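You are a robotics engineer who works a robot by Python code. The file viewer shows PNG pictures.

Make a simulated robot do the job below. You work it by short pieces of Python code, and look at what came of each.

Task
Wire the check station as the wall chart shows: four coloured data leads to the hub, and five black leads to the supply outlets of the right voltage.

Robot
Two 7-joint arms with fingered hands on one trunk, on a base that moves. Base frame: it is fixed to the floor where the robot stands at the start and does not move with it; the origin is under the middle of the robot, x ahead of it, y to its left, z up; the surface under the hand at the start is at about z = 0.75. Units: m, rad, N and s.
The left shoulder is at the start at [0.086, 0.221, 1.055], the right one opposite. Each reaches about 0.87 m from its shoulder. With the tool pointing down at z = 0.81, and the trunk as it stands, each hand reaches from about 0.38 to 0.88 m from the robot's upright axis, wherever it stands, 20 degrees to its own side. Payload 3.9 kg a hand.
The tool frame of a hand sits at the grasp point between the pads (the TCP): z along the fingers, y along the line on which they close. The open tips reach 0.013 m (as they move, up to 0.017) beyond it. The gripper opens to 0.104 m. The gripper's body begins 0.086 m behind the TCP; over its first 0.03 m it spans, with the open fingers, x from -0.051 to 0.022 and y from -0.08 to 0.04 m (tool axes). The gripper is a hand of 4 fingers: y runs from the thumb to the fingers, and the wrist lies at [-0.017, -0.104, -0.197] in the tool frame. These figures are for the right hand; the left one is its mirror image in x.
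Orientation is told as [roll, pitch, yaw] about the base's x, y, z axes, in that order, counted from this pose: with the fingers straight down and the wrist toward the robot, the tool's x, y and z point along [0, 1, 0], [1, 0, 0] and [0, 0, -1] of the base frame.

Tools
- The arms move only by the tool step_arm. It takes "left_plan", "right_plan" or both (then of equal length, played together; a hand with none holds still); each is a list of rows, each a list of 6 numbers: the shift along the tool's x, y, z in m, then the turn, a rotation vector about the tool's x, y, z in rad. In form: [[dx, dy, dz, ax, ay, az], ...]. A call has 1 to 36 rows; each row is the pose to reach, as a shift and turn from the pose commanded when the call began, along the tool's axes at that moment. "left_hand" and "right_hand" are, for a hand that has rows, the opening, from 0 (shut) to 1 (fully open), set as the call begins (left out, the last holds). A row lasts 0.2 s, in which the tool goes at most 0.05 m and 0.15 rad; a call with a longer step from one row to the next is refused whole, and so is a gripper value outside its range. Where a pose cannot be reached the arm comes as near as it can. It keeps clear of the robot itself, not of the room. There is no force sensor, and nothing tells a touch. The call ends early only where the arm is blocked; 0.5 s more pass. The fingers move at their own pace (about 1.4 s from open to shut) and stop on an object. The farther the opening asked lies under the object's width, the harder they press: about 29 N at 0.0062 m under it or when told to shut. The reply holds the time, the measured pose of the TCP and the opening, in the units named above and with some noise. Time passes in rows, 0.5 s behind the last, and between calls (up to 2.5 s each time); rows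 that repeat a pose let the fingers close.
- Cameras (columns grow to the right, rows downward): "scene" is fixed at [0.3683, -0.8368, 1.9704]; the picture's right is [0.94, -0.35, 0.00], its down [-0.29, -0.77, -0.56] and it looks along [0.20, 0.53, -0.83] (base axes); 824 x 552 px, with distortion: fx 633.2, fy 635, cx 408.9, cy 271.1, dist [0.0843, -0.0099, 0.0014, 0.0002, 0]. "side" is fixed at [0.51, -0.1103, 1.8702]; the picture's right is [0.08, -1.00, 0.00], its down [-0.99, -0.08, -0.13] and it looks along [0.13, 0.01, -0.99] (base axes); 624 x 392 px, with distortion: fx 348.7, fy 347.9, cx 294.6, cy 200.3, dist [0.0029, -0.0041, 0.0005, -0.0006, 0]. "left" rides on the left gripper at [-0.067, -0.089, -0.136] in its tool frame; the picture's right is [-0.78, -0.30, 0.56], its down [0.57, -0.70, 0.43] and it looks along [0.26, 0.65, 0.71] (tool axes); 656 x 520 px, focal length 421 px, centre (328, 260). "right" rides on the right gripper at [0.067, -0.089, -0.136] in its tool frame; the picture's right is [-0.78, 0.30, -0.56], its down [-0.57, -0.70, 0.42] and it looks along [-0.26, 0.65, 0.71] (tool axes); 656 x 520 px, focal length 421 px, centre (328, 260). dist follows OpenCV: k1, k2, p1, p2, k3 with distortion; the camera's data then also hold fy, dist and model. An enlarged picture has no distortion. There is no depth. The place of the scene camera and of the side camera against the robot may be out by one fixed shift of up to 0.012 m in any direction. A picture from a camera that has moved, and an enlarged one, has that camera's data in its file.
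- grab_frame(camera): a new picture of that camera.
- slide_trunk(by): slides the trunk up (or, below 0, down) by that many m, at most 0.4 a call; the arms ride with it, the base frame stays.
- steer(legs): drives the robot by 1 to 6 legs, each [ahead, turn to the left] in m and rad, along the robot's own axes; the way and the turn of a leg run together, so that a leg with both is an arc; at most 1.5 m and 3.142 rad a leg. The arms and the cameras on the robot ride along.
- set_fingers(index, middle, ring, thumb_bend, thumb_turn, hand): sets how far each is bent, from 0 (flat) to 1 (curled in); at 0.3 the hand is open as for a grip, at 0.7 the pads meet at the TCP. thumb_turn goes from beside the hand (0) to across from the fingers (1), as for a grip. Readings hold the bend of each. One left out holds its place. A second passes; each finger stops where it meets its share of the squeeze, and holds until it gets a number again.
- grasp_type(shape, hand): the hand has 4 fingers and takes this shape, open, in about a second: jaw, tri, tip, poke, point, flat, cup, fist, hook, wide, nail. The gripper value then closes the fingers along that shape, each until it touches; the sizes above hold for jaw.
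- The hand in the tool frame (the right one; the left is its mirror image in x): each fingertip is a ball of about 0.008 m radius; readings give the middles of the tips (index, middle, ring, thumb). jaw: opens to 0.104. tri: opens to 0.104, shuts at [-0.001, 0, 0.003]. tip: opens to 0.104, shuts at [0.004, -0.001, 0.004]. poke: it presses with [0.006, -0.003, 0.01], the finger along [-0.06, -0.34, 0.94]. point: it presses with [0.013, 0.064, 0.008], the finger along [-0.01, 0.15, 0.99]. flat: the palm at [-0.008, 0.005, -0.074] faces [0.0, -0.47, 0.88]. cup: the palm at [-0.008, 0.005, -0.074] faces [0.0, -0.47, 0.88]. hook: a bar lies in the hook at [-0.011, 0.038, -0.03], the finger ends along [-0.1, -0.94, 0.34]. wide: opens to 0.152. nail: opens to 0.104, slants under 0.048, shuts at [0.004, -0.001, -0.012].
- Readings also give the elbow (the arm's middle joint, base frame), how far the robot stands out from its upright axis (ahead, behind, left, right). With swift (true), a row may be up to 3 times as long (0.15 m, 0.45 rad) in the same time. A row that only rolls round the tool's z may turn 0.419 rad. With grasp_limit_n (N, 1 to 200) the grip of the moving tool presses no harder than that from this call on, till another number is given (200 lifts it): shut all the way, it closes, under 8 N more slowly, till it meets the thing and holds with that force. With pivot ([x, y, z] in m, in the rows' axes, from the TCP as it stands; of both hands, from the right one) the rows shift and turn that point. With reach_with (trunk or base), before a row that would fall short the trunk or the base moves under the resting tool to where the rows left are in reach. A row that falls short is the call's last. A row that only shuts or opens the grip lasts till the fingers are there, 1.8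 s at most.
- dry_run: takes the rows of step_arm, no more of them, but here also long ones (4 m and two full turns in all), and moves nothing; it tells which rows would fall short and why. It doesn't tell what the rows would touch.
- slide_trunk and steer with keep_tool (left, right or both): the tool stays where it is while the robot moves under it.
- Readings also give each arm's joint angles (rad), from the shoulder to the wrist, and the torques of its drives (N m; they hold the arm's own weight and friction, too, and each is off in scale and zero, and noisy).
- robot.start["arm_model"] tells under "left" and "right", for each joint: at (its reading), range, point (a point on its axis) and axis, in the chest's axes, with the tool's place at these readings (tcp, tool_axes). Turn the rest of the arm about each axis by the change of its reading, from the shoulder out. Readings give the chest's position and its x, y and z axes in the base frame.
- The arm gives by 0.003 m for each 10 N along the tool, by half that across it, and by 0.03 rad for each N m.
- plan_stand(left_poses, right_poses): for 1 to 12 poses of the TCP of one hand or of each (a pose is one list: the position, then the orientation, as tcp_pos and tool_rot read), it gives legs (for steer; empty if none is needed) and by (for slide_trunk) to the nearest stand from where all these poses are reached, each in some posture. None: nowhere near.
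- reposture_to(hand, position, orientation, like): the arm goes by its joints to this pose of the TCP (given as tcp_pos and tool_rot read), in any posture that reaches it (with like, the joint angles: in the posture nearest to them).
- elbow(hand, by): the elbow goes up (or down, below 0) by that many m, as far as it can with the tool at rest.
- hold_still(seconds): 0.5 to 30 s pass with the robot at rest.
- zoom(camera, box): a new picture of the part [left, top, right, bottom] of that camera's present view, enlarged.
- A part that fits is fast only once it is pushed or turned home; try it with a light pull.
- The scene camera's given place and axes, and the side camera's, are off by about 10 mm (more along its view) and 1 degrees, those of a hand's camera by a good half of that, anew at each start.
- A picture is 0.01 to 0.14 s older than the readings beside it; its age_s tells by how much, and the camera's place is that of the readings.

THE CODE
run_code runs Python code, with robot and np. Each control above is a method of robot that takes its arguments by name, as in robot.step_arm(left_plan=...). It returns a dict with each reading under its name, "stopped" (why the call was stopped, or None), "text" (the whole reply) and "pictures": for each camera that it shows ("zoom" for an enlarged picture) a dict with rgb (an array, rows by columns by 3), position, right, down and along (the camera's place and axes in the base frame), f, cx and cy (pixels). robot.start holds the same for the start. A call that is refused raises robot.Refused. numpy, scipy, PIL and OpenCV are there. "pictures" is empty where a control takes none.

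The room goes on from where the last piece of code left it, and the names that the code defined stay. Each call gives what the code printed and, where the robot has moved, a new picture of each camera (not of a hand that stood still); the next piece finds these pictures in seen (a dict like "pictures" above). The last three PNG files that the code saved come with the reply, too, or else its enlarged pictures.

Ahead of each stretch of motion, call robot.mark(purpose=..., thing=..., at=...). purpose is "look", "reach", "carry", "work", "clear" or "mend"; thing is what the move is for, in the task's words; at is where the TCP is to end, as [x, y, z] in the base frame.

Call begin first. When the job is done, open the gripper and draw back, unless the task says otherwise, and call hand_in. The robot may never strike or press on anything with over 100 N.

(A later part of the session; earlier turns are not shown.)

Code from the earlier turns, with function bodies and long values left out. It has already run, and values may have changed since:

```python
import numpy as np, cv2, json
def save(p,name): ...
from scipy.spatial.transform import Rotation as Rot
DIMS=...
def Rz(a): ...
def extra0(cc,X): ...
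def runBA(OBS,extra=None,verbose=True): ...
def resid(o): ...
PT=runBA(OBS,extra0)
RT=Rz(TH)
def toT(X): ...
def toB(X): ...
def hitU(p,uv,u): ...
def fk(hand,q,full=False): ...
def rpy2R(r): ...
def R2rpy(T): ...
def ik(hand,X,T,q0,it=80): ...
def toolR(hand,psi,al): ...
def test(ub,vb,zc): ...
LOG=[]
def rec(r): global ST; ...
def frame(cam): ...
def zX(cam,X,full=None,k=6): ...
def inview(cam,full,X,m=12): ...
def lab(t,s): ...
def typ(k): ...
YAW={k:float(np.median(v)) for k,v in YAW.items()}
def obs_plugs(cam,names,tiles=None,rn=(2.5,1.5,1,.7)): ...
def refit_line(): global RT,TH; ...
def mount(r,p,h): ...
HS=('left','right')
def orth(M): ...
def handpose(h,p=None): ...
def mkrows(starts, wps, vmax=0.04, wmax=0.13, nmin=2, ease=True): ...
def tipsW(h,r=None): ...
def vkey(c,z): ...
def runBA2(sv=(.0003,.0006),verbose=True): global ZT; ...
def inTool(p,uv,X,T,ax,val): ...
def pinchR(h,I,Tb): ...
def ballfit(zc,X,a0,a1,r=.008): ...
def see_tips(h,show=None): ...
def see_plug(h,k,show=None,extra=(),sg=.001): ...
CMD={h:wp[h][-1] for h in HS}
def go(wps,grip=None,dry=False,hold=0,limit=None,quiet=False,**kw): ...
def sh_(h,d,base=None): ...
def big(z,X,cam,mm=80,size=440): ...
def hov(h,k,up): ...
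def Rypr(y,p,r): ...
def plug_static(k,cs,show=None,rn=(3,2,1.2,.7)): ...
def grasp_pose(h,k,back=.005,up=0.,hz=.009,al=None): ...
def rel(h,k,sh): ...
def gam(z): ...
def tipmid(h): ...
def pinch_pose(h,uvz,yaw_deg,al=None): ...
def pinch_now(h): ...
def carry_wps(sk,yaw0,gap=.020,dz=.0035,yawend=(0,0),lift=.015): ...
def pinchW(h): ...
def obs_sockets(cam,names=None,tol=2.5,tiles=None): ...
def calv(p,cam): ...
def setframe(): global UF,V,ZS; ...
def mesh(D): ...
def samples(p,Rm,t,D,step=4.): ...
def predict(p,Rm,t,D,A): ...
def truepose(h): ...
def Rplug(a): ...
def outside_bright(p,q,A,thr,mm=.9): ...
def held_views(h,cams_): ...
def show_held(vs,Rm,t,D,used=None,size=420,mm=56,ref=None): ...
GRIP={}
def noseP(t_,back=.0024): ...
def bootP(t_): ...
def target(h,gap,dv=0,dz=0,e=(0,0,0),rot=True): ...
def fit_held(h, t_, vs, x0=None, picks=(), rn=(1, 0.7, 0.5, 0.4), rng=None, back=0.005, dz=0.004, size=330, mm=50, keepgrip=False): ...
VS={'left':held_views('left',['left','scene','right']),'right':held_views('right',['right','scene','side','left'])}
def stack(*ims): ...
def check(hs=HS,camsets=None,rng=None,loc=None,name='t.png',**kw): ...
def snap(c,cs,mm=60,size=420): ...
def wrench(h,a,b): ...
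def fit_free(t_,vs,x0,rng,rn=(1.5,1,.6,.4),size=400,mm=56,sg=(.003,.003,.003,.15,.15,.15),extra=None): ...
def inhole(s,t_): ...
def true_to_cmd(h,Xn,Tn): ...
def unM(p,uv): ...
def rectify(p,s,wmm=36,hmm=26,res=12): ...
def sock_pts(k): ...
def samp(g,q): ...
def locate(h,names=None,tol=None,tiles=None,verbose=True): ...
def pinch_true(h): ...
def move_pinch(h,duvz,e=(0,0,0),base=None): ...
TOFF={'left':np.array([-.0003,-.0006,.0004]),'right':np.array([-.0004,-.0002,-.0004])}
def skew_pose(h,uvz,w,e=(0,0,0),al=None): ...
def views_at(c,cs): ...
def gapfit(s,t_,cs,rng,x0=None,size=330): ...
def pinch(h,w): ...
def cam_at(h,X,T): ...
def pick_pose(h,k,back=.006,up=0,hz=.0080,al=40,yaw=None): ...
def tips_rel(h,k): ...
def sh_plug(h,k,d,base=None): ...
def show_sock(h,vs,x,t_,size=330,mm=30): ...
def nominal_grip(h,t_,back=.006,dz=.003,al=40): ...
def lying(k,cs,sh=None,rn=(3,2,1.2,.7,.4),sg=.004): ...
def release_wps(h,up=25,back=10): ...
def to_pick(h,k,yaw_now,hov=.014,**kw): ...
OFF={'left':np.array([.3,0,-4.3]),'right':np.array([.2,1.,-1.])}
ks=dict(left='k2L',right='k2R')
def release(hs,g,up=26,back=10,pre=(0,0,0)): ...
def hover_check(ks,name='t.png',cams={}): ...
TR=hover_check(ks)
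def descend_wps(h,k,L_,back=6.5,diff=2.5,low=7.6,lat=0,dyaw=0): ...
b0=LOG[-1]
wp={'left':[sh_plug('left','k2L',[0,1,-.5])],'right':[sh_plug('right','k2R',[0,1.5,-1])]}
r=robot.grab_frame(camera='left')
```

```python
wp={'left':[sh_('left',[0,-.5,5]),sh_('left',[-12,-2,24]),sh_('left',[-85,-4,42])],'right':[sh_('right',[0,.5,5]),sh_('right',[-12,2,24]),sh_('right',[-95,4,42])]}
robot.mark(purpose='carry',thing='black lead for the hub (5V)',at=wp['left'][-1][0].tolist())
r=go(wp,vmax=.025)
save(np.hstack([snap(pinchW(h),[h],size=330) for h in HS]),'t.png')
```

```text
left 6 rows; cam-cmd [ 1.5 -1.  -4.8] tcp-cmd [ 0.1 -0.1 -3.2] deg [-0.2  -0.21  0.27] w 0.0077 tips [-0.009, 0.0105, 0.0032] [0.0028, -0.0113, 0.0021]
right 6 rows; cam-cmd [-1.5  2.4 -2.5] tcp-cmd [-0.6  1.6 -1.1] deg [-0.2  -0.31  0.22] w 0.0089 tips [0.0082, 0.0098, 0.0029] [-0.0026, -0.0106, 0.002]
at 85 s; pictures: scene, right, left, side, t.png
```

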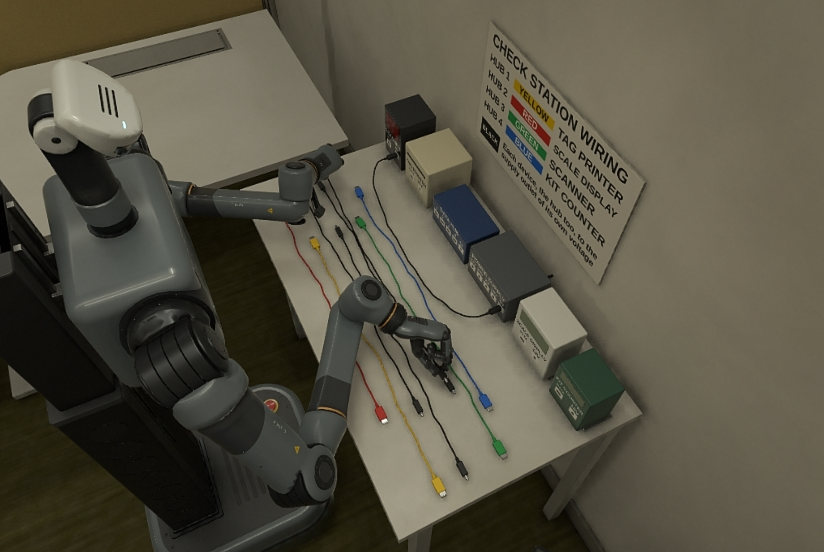

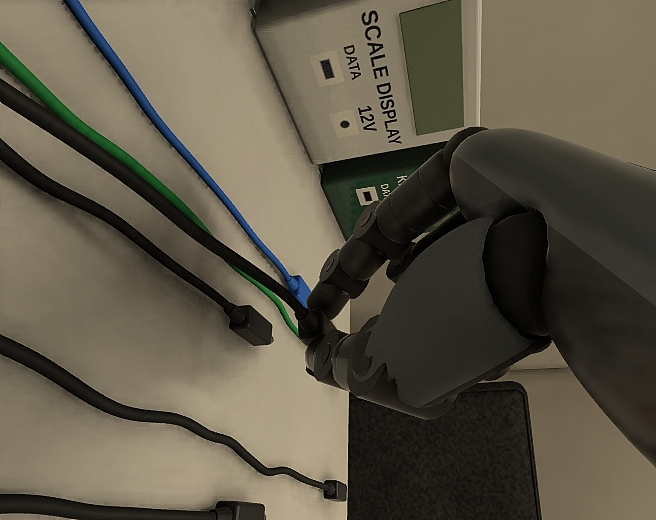

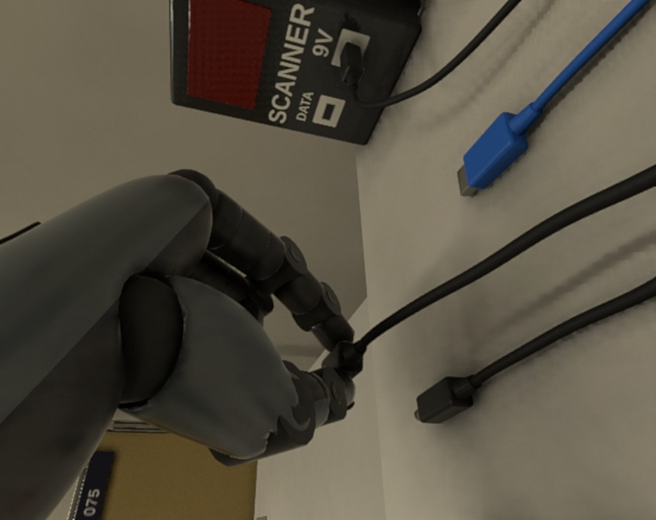

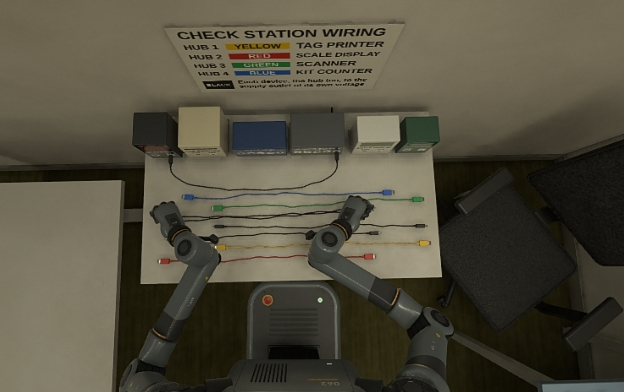

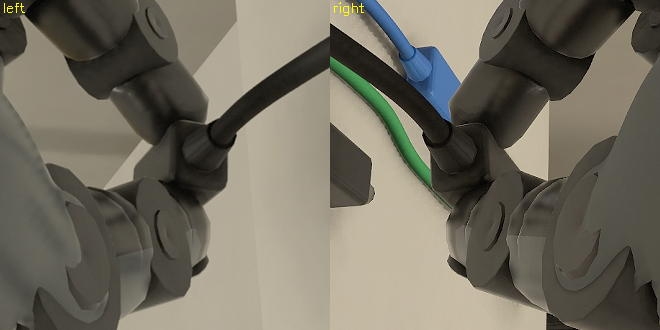

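```python
sk=dict(left='hP',right='p5')
def init_grip(h,t_,back=.006,dz=.004,al=40):
    # plug square to a pinch line halfway between the planned and the present one
    I,Tb=pinch(h,DIMS[t_]['W']); tp=np.array(ST[h+'_fingertips'])[[0,3]]+TOFF[h]
    a=(I-Tb)/np.linalg.norm(I-Tb)*.6+(tp[0]-tp[1])/np.linalg.norm(tp[0]-tp[1])*.4
    T=toolR(h,0,np.radians(al))@pinchR(h,a,0*a).T; GRIP[h]=(T.T,tp.mean(0)+T.T@[back,0,-dz],t_)
def held_views(h,cams_):
    X,T=truepose(h); c=X+T@(GRIP[h][1] if h in GRIP else tipmid(h)); out=[]
    return views_at(c,cams_)
ims=[]
for h,cs in (('left',['left']),('right',['right','scene'])):
    locate(h); init_grip(h,'B'); VS[h]=held_views(h,cs)
    x,im=fit_held(h,'B',VS[h],rng={h:(-23,-4,45),'scene':(3,30,45)},rn=(2,1.3,.8,.5,.4),back=.006); ims.append(im)
save(np.hstack(ims),'t.png')
```

```text
left located scD:80/0.06 scP:37/0.06 shift [ 0.49 -0.39  0.25] mrad [ 0.6 -0.1 -0. ]
left nose-socket mm [-195.83  393.84    5.79] yaw,pitch(down+),roll [86.5  3.   4.4] pinch in plug [-5.1  0.4  3.9] axis [2.3 3.5]
right located sdD:24/0.03 sdP:20/0.06 kcD:72/0.03 shift [ 0.5  -0.63  0.44] mrad [ 0.   0.5 -0.4]
right nose-socket mm [-190.92 -169.62    4.26] yaw,pitch(down+),roll [-83.3   3.9  -4.6] pinch in plug [-5.4  0.4  4.7] axis [ 1.2 -4. ]
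at 85 s; pictures: t.png
```

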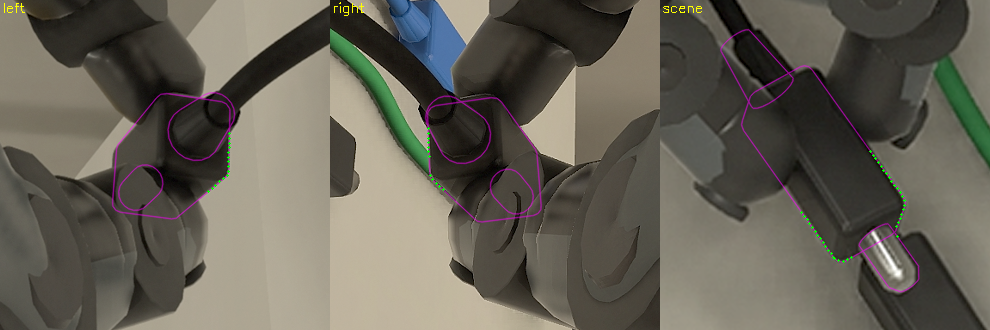

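```python
def plug_now(h):
    X,T=truepose(h); Rg,tg,_=GRIP[h]; return toT(X+T@tg),np.degrees(Rot.from_matrix(RT.T@T@Rg).as_euler('ZYX'))
def plug_pose(h,c,e):
    Rg,tg,_=GRIP[h]; T=Rplug(np.radians(e))@Rg.T; return toB(c)-T@tg-toB(OFF[h]/1000),T
def carry(hs,gap=12,lift=.015,keeproll=.5,fr=((.45,.58),(.88,.96))):
    wp={}
    for h in hs:
        c0,e0=plug_now(h); D=DIMS[GRIP[h][2]]; c1=toT(PT[sk[h]])-[gap/1000+D['L']/2+D['nl'],0,0]; e1=np.array([0,0,e0[2]*keeproll]); w=[]
        for f,g in fr:
            c=c0+(c1-c0)*f; c[2]=max(c0[2],c1[2])*(1-f)+c1[2]*f+lift*4*f*(1-f)+.002; c[0]=min(c[0],c1[0]-.045*abs(np.sin(np.radians(e0[0]*(1-g))))-.008); w.append(plug_pose(h,c,e0+(e1-e0)*g))
        wp[h]=w+[plug_pose(h,c1,e1)]
    return wp
OFF={'left':np.array([.3,.5,-4.6]),'right':np.array([0,1.5,-1.3])}
wp=carry(HS)
robot.mark(purpose='carry',thing='black lead for the hub (5V)',at=wp['left'][-1][0].tolist())
r=go(wp)
CS={'left':['left','scene','side','right'],'right':['right','scene','side','left']}
o=check(rn=(),back=.0055)
```

```text
left 15 rows; cam-cmd [-0.3  0.6 -3.6] tcp-cmd [ 0.7  0.5 -4.5] deg [0.05 0.08 0.09] w 0.0064 tips [-0.009, 0.0105, 0.0032] [-0.0014, -0.0121, 0.0032]
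right 15 rows; cam-cmd [ 0.1  0.3 -1.7] tcp-cmd [ 0.8  1.  -1.5] deg [-0.14 -0.27  0.22] w 0.0082 tips [0.0077, 0.01, 0.0046] [0.0011, -0.0117, 0.004]
left located h4:67/0.05 hP:9/0.15 p12:47/0.07 p24:76/0.07 p5:60/0.08 p18:13/0.02 p9:15/0.03 sdD:10/0.04 sdP:13/0.11 shift [-0.24  0.31  0.27] mrad [ 1.  -0.2  0.4]
right located h1:27/0.02 hP:76/0.05 p12:60/0.05 p24:11/0.05 p18:75/0.08 p9:30/0.02 shift [ 1.38  1.54 -0.05] mrad [ 0.1 -0.1 -0.6]
left nose-socket mm [-12.7   -0.04   1.13] yaw,pitch(down+),roll [0.  0.1 2.2] pinch in plug [-6.2 -0.1  2.1] axis [-3.2 -5. ]
right nose-socket mm [-10.5    0.5   -0.27] yaw,pitch(down+),roll [ 0.2 -0.3 -2.5] pinch in plug [-5.3  0.6  2.2] axis [8.6 4.1]
at 89 s; pictures: scene, right, left, side, t.png
```

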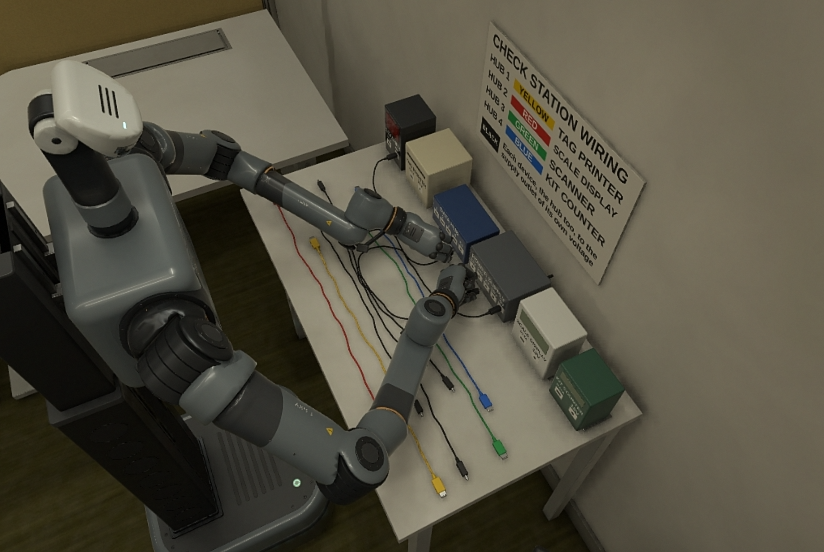

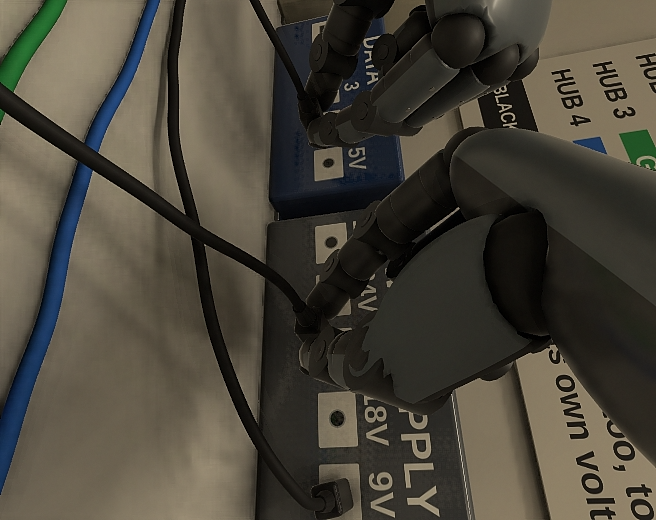

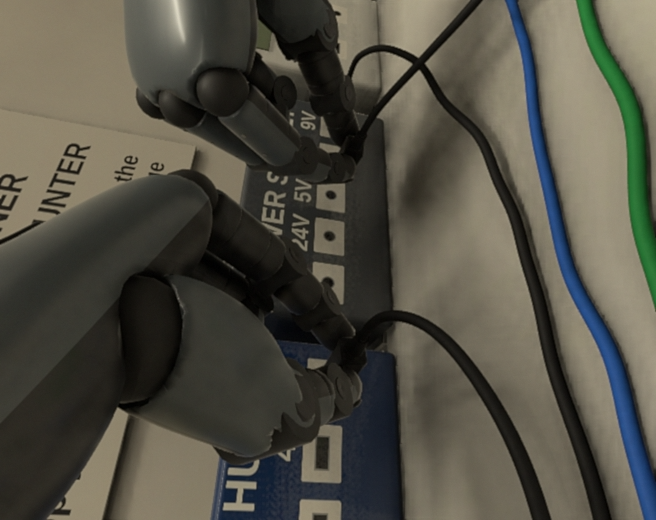

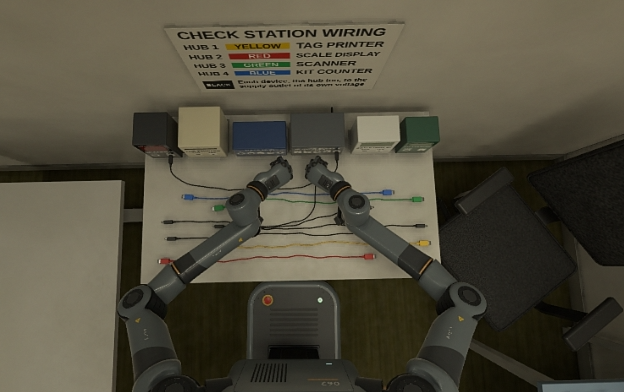

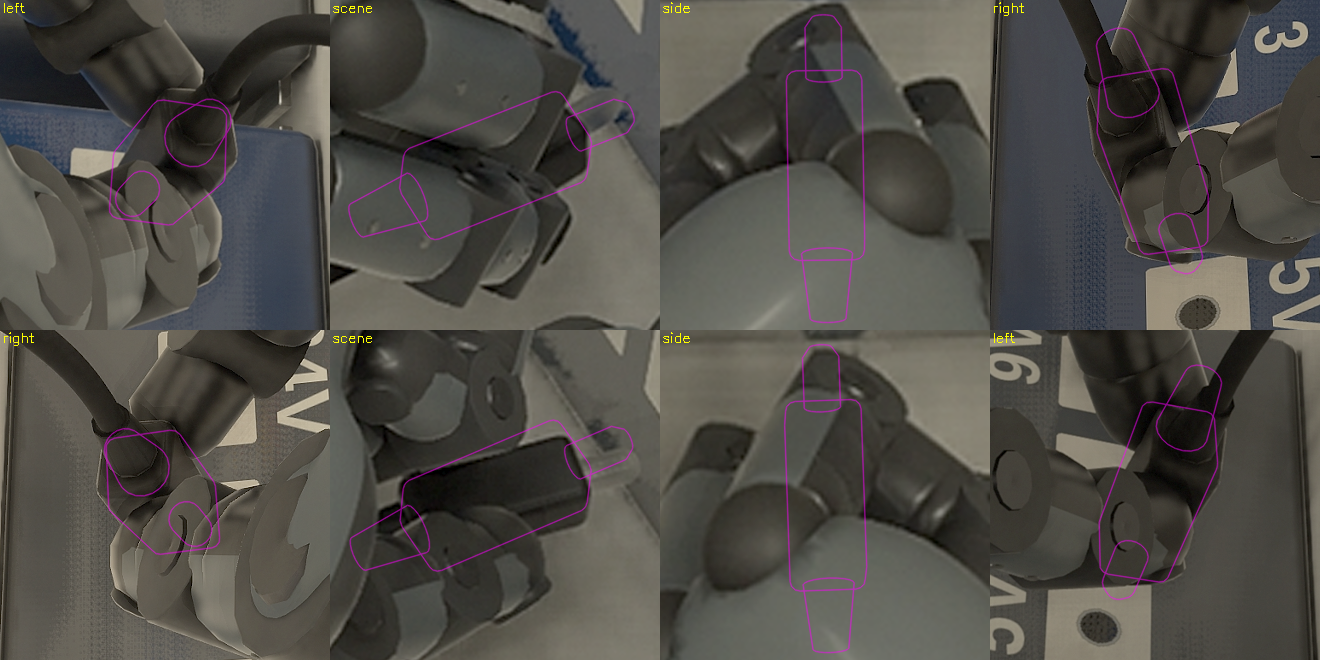

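```python
def refit(h,picks,rng=None,rn=(.9,.6,.4,.3),**kw):
    t_=GRIP[h][2]; cs=[p['_cam'] for p in VS[h]]; D=DIMS[t_]
    P={'boot':bootP(t_),'nose':noseP(t_) if t_=='B' else [D['L']/2+D['nl']-.0007,0,0],'base':[D['L']/2,0,0],'rear':[-D['L']/2,0,0]}
    pk=[(cs.index(c),uv,P[n] if isinstance(n,str) else n) for c,n,uv in picks]
    return fit_held(h,t_,VS[h],picks=pk,rng=rng,rn=rn,**kw)
xl,il=refit('left',[('left','boot',(226,103)),('right','boot',(112,68)),('scene','nose',(288,104))],{'left':(-23,-8,0),'right':(-23,-8,0),'scene':(15,30,0),'side':(0,0,0)})
xr,ir=refit('right',[('right','boot',(111,91)),('left','boot',(225,70)),('scene','nose',(292,144)),('scene','base',(259,152))],{'left':(-23,-8,0),'right':(-23,-8,0),'scene':(-5,30,60),'side':(0,0,0)})
save(stack(il,ir),'t.png')
```

```text
left nose-socket mm [-13.17   2.73   2.27] yaw,pitch(down+),roll [ 8.7 -3.7 -4.2] pinch in plug [-5.8  1.2  2.9] axis [5.2 1.1]
right nose-socket mm [-11.79  -4.5    1.29] yaw,pitch(down+),roll [-10.9  -4.2   3.4] pinch in plug [-4.5  0.6  2.5] axis [-2.3 -1.5]
at 89 s; pictures: t.png
```

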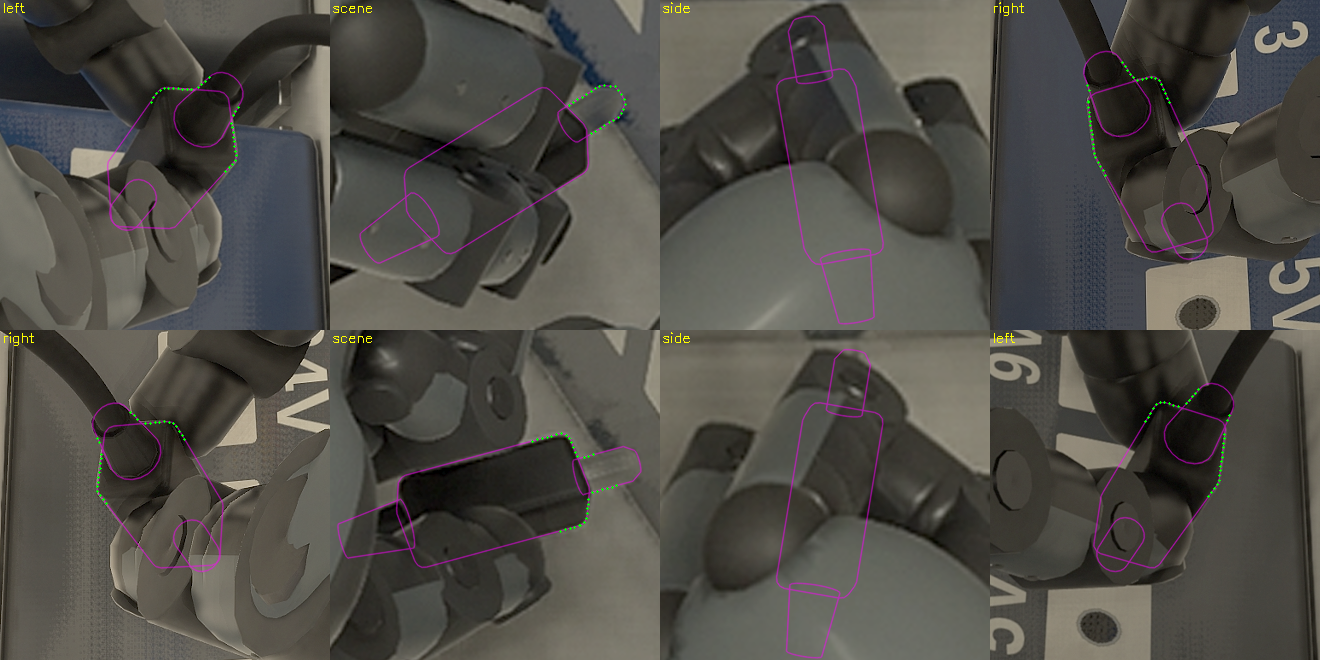

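```python
wp={}
for h in HS:
    w=target(h,2.2,e=(0,0,plug_now(h)[1][2]*.5)); wp[h]=[sh_(h,[-4,0,0],w),w]
robot.mark(purpose='carry',thing='black lead for the hub (5V)',at=wp['left'][-1][0].tolist())
r=go(wp,vmax=.006,wmax=.09)
o=check(rn=(),back=.0055)
```

```text
left 4 rows; cam-cmd [-0.8 -0.  -3.8] tcp-cmd [ 0.6 -0.2 -4. ] deg [-0.28  0.05  0.25] w 0.0059 tips [-0.009, 0.0105, 0.0032] [0.0006, -0.0116, 0.0034]
right 4 rows; cam-cmd [-0.3  2.3  0. ] tcp-cmd [ 0.3  2.2 -1.3] deg [ 0.07 -0.49  0.05] w 0.0083 tips [0.0077, 0.01, 0.0046] [0.0002, -0.0118, 0.0035]
left located h4:75/0.05 hP:9/0.10 p12:33/0.07 p24:76/0.05 p5:55/0.05 sdD:17/0.05 sdP:20/0.07 kcD:80/0.06 shift [1.26 0.44 0.42] mrad [ 0.5 -0.6  0.2]
right located prD:19/0.02 prP:20/0.08 h1:40/0.04 hP:55/0.05 p12:27/0.05 p24:15/0.07 p18:76/0.07 p9:23/0.03 shift [ 0.41  0.89 -0.66] mrad [ 0.3 -0.4 -0.7]
left nose-socket mm [-1.34 -0.08  0.19] yaw,pitch(down+),roll [ 0.2 -0.  -2.4] pinch in plug [-4.9  1.2  3.5] axis [9.3 3.7]
right nose-socket mm [-3.53  1.22  1.11] yaw,pitch(down+),roll [-0.2 -0.2  1.8] pinch in plug [-4.3  0.4  3. ] axis [-3.1 -3.8]
at 90 s; pictures: scene, right, left, side, t.png
```

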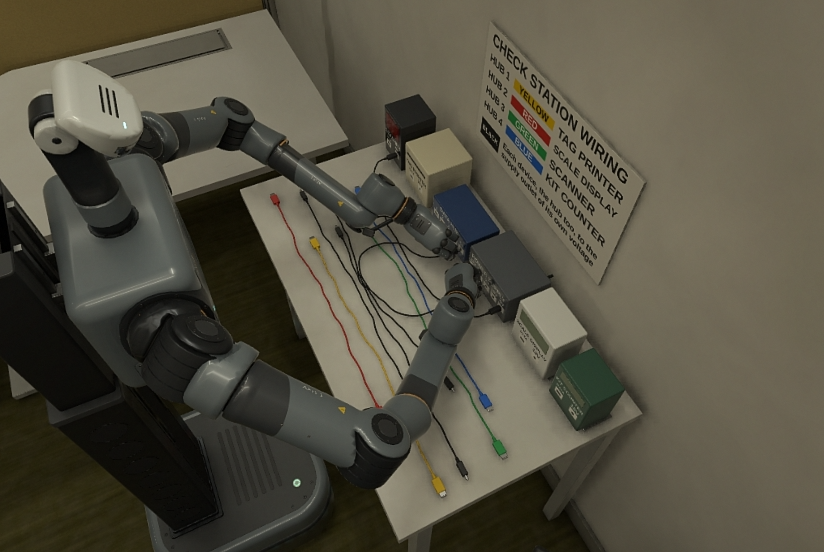

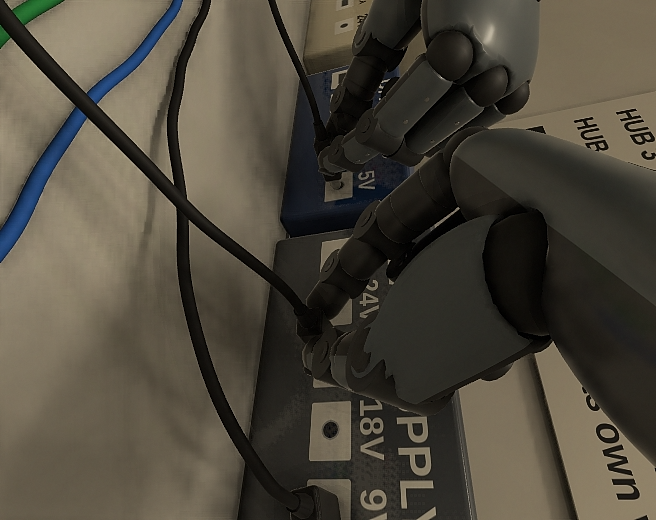

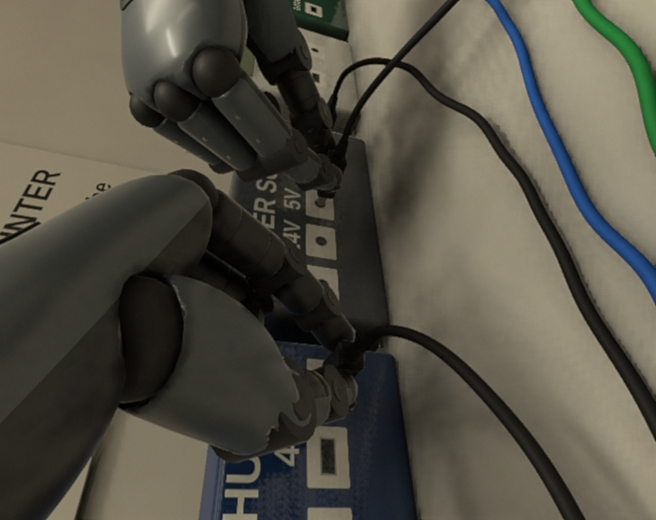

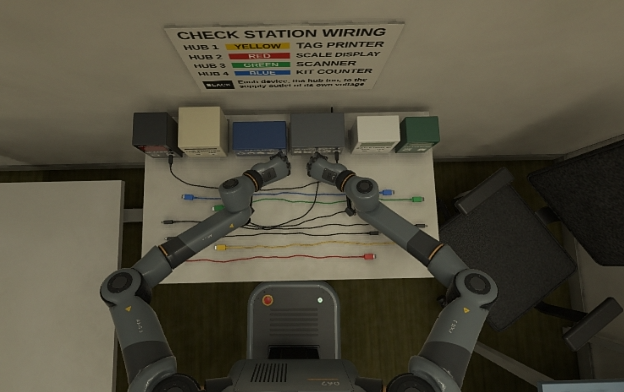

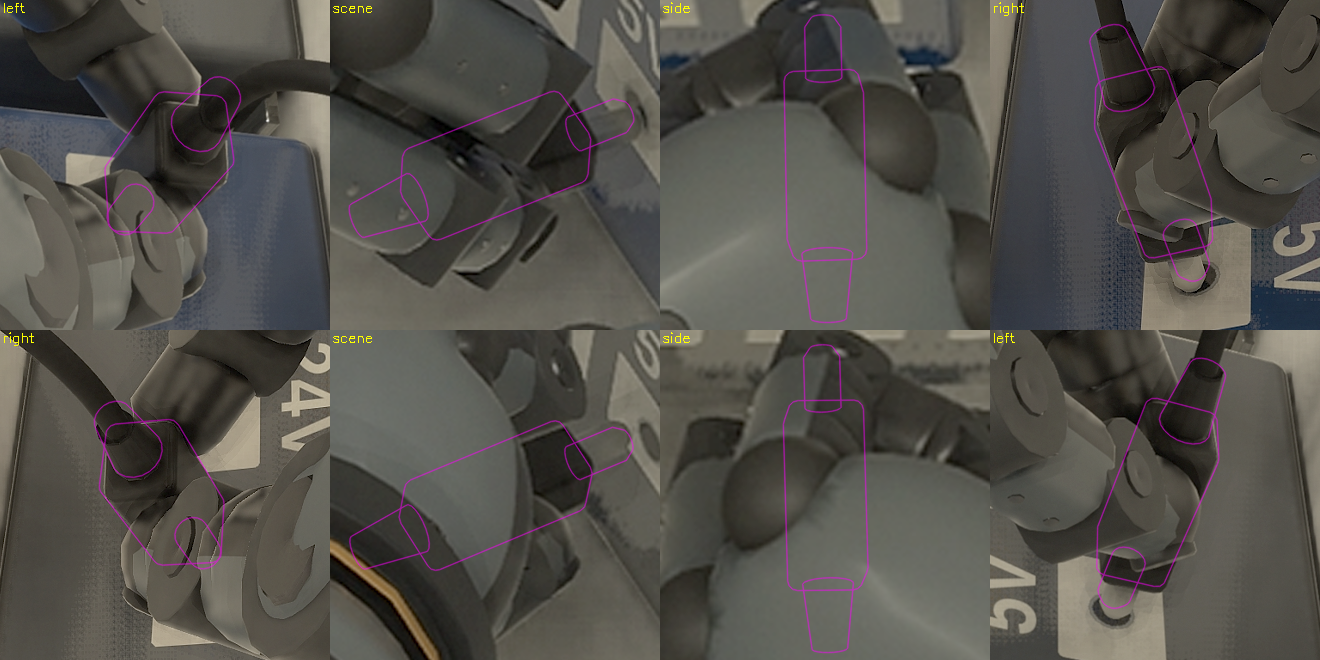

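```python
xl,il=refit('left',[('right','boot',(124,29)),('right','nose',(198,274)),('scene','nose',(293,120))],{'left':(-20,-8,0),'right':(-23,30,40),'scene':(11,30,0),'side':(0,0,0)})
xr,ir=refit('right',[('left','boot',(216,42)),('left','nose',(124,270)),('scene','nose',(290,113))],{'left':(-23,30,35),'right':(-20,-8,0),'scene':(8,30,0),'side':(0,0,0)})
save(stack(np.hstack([il[:,:660],il[:,990:],show_sock('left',VS['left'][3:],xl,'B')]),np.hstack([ir[:,:660],ir[:,990:],show_sock('right',VS['right'][3:],xr,'B')])),'t.png')
```

```text
left nose-socket mm [-0.36 -1.61 -0.61] yaw,pitch(down+),roll [-4.6  1.7 -2.2] pinch in plug [-6.1  0.3  3.3] axis [4.5 3.6]
right nose-socket mm [-2.9   2.74  0.69] yaw,pitch(down+),roll [2.3 0.7 2.9] pinch in plug [-5.   0.1  3. ] axis [-0.6 -4.9]
at 90 s; pictures: t.png
```

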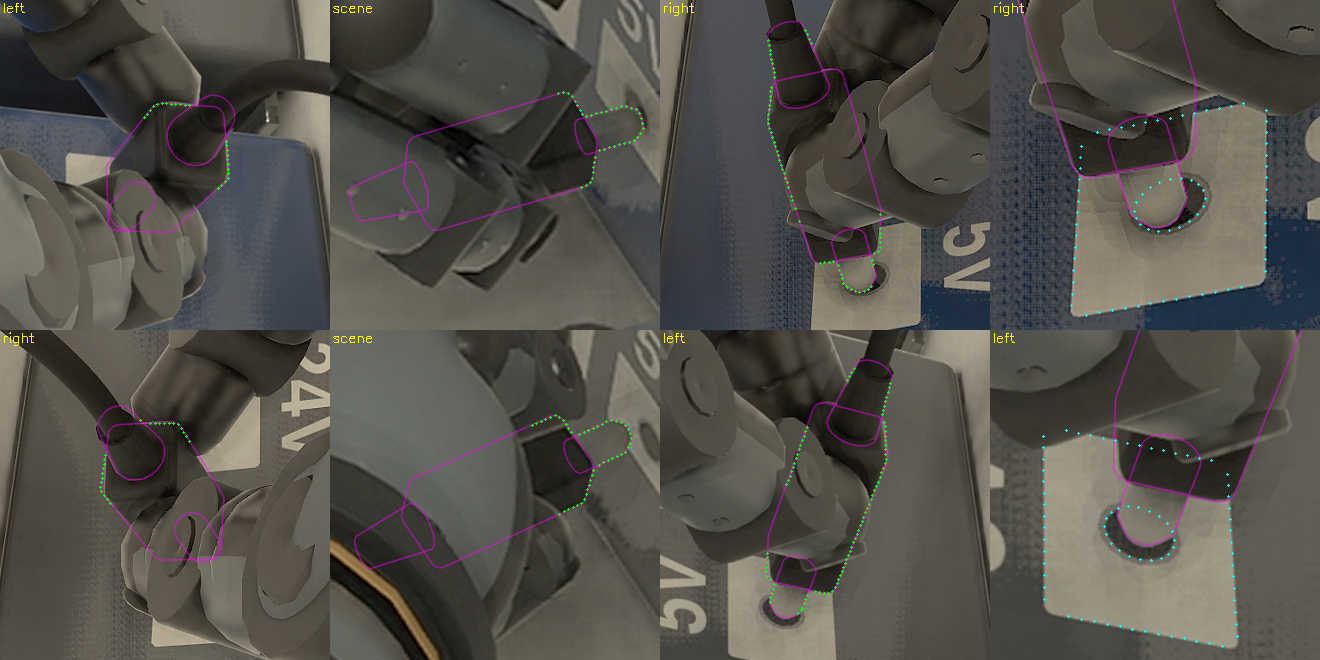

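```python
def enter(hs,gap=1.2,depth=5.,k=.5,adj={}):
    wp={}
    for h in hs:
        e=plug_now(h)[1]; a=adj.get(h,(0,0)); w0=target(h,gap,dv=a[0],dz=a[1],e=(e[0]*(1-k),e[1]*(1-k),e[2] if GRIP[h][2]=='B' else e[2]*(1-k))); wp[h]=[w0,sh_(h,[depth,0,0],w0)]
    return wp
wp=enter(HS)
robot.mark(purpose='work',thing='black lead into the hub 5V inlet and the 5V outlet',at=wp['left'][-1][0].tolist())
b0=LOG[-1]; r=go(wp,vmax=.003)
def look_in(hs,cs=None,mm=50):
    ims=[]
    for h in hs:
        print(h,'force',wrench(h,b0,LOG[-1])[0]); o='left' if h=='right' else 'right'
        ims.append(snap(PT[sk[h]]+toB([-.012,0,0]),(cs or {}).get(h,[o,'scene']),mm=mm,size=330))
    save(np.hstack(ims),'t.png')
look_in(HS)
```

```text
left 4 rows; cam-cmd [-0.7  0.4 -1.8] tcp-cmd [-0.3 -1.1 -3.1] deg [-0.06 -0.06  0.26] w 0.006 tips [-0.009, 0.0105, 0.0032] [0.0006, -0.0116, 0.0034]
right 4 rows; cam-cmd [-2.7  2.2 -0.5] tcp-cmd [-2.   2.2 -0.4] deg [-0.15 -0.52  0.01] w 0.0084 tips [0.0077, 0.01, 0.0046] [0.0002, -0.0118, 0.0035]
left force [0.8414 0.8867 1.4637]
right force [ 3.8885  1.2063 -1.1642]
at 91 s; pictures: scene, right, side, t.png
```

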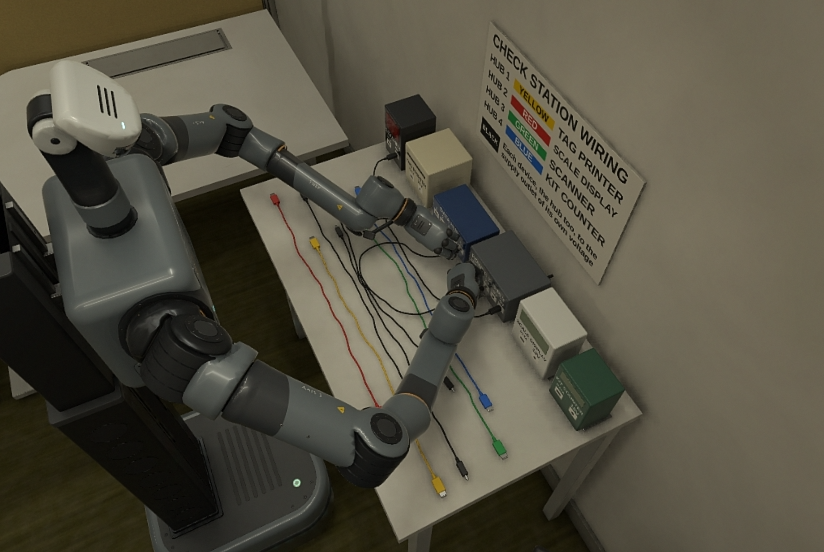

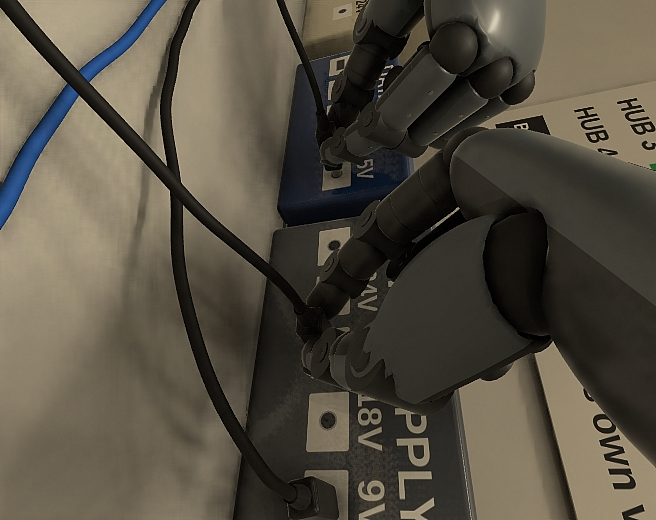

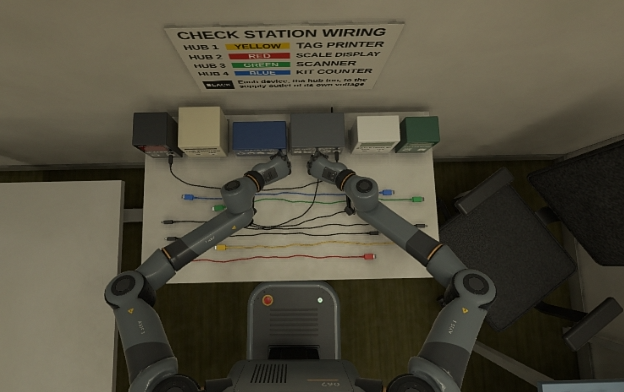

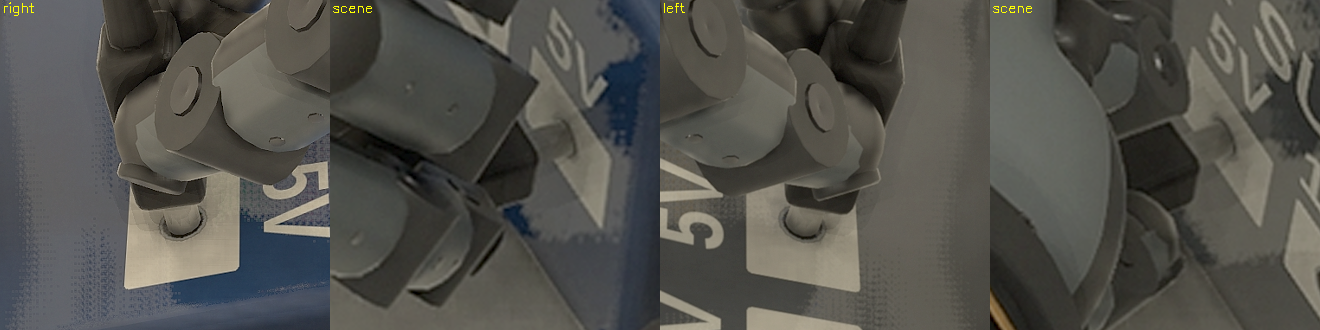

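```python
wp={'left':[sh_('left',[13.5,0,-.5])],'right':[sh_('right',[13,-.5,0])]}
robot.mark(purpose='work',thing='black lead into the hub 5V inlet and the 5V outlet',at=wp['left'][-1][0].tolist())
r=go(wp,vmax=.004)
def gaps(hs,rng=None,name='t.png'):
    ims=[]
    for h in HS: locate(h,verbose=False)
    for h in hs:
        print(h,'force',wrench(h,b0,LOG[-1])[0]); o='left' if h=='right' else 'right'; rg=(rng or {}).get(h,{o:(9,14,0),'scene':(9,14,0)})
        x,im=gapfit(sk[h],GRIP[h][2],list(rg),rg); ims.append(im)
    save(np.hstack(ims),name)
gaps(HS)
```

```text
left 4 rows; cam-cmd [-9.3 -1.4  1.1] tcp-cmd [-9.9 -1.9 -1. ] deg [-0.17  0.04  0.12] w 0.0072 tips [-0.0077, 0.0088, 0.0036] [0.0017, -0.0112, 0.0019]
right 4 rows; cam-cmd [-11.6   4.6   2.2] tcp-cmd [-10.1   2.5   2.8] deg [-0.16 -0.36  0.26] w 0.0069 tips [0.0076, 0.0093, 0.0039] [-0.0022, -0.0111, 0.0022]
left force [20.1367 -5.0388 -3.6009]
hP gap mm 2.57 angles [ 9.5 -2.3 29.3]
right force [18.6749  4.0243 -3.7955]
p5 gap mm 1.96 angles [ -2.7   3.7 -15.8]
at 92 s; pictures: scene, right, left, side, t.png
```

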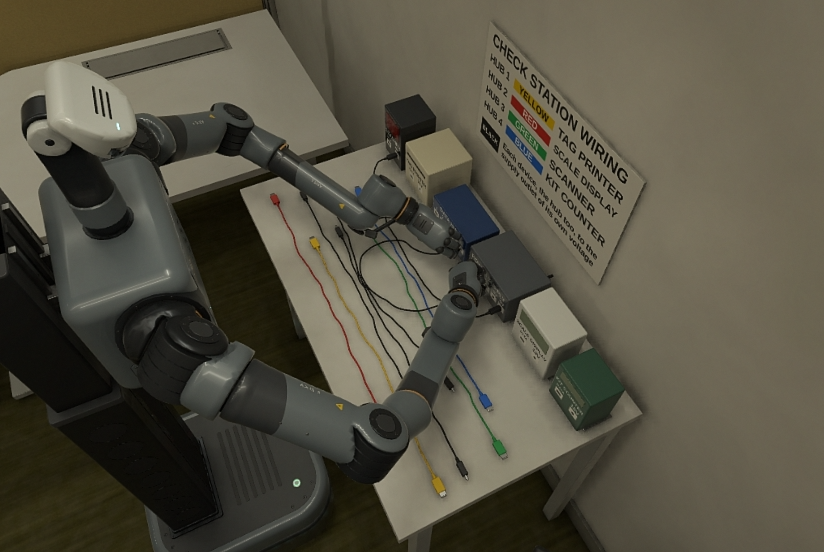

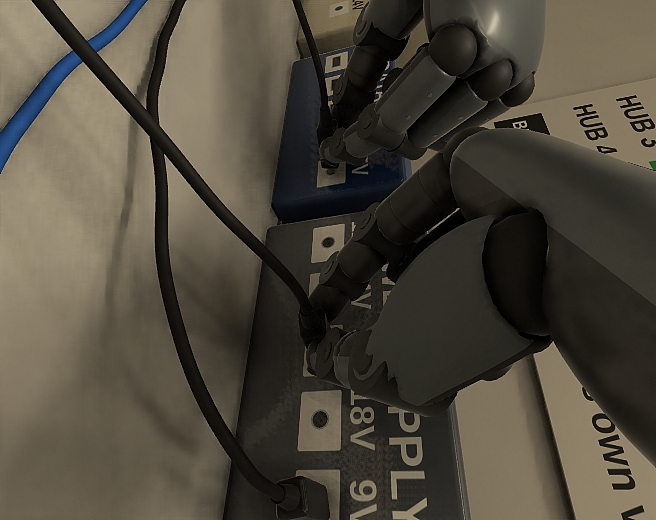

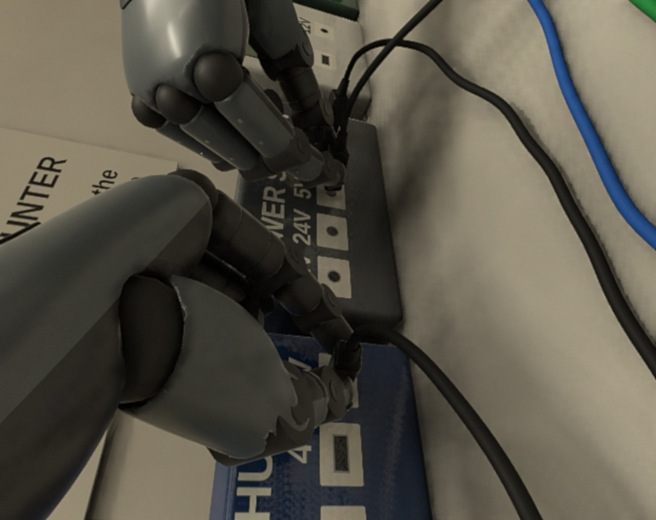

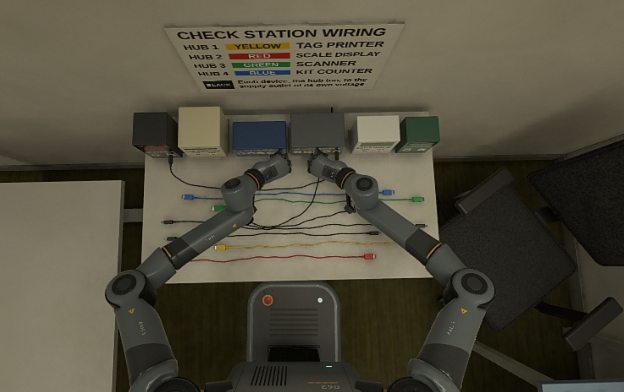

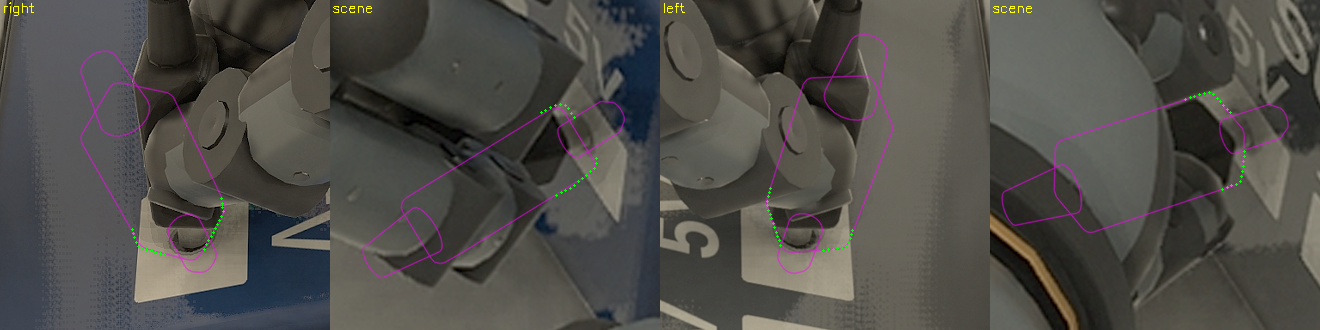

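```python
for h in HS: VS[h]=held_views(h,[h,'scene','left' if h=='right' else 'right']); print(h,toT(truepose(h)[0]-CMD[h][0])*1000,(toT(pinch_true(h)[0])-toT(PT[sk[h]]))*1000)
print(LOG[-2]['chest position'],LOG[-1]['chest position'],LOG[-1]['chest axes'])
xl,il=fit_held('left','B',VS['left'],rn=(),keepgrip=True); xr,ir=fit_held('right','B',VS['right'],rn=(),keepgrip=True); save(stack(il,ir),'t.png')
```

```text
left [-10.0812  -1.1246   0.4619] [-21.8455   1.1641   8.0004]
right [-10.2777   4.2548   2.0885] [-21.2984  -0.4297   7.46  ]
[0.1313, -0.1438, 1.1764] [0.1257, -0.1449, 1.1763] [[0.9973, 0.0727, 0.005], [-0.0727, 0.9974, 0.0], [-0.005, -0.0004, 1.0]]
left nose-socket mm [ 6.75 -1.5   3.23] yaw,pitch(down+),roll [-2.5  0.9 -2.1] pinch in plug [-5.8  1.3  4.4] axis [2.6 8.4]
right nose-socket mm [6.4  0.62 2.71] yaw,pitch(down+),roll [1.3 0.5 2.8] pinch in plug [-4.7 -0.2  4.5] axis [ -4.6 -10.4]
at 92 s; pictures: t.png
```

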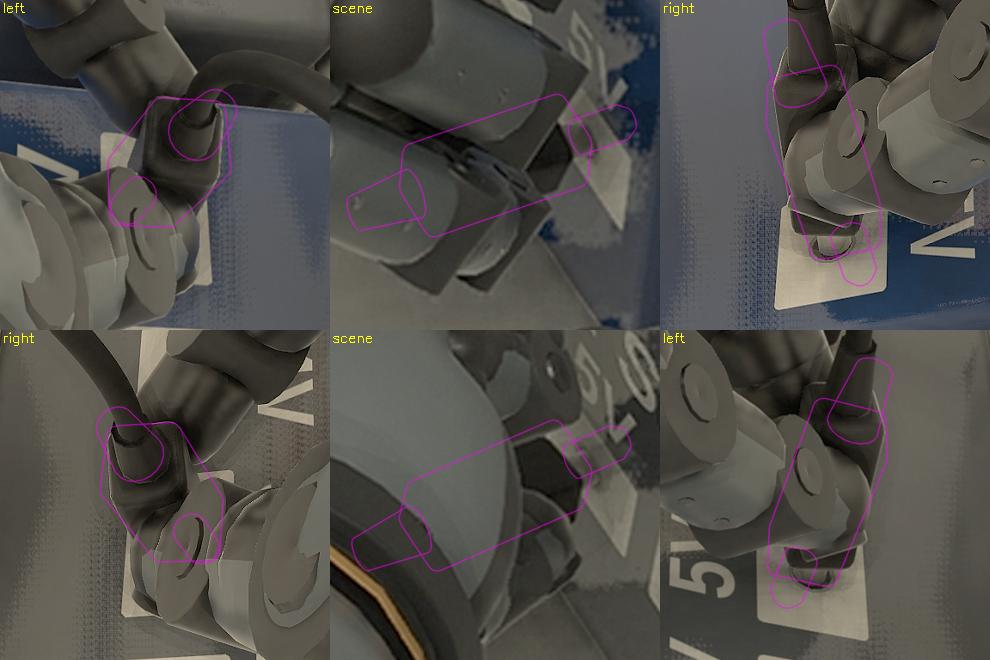

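```python
wp={'left':[sh_('left',[-1.5,0,-3]),sh_('left',[1,0,-4.8])],'right':[sh_('right',[-1.5,0,-3]),sh_('right',[1,0,-4.5])]}
r=go(wp,vmax=.003); look_in(HS)
```

```text
left 3 rows; cam-cmd [-7.  -1.7  0.2] tcp-cmd [-5.5 -2.1  0.4] deg [-0.09  0.01  0.21] w 0.0069 tips [-0.0077, 0.0088, 0.0036] [0.0034, -0.0108, 0.0024]
right 3 rows; cam-cmd [-8.6  1.8  2.7] tcp-cmd [-8.4  2.7  3.1] deg [-0.13 -0.64  0.22] w 0.0069 tips [0.0076, 0.0093, 0.0039] [-0.0022, -0.0111, 0.0022]
left force [15.145  -3.8093 -3.0697]
right force [13.6306  2.4444 -4.7595]
at 93 s; pictures: scene, right, left, side, t.png
```

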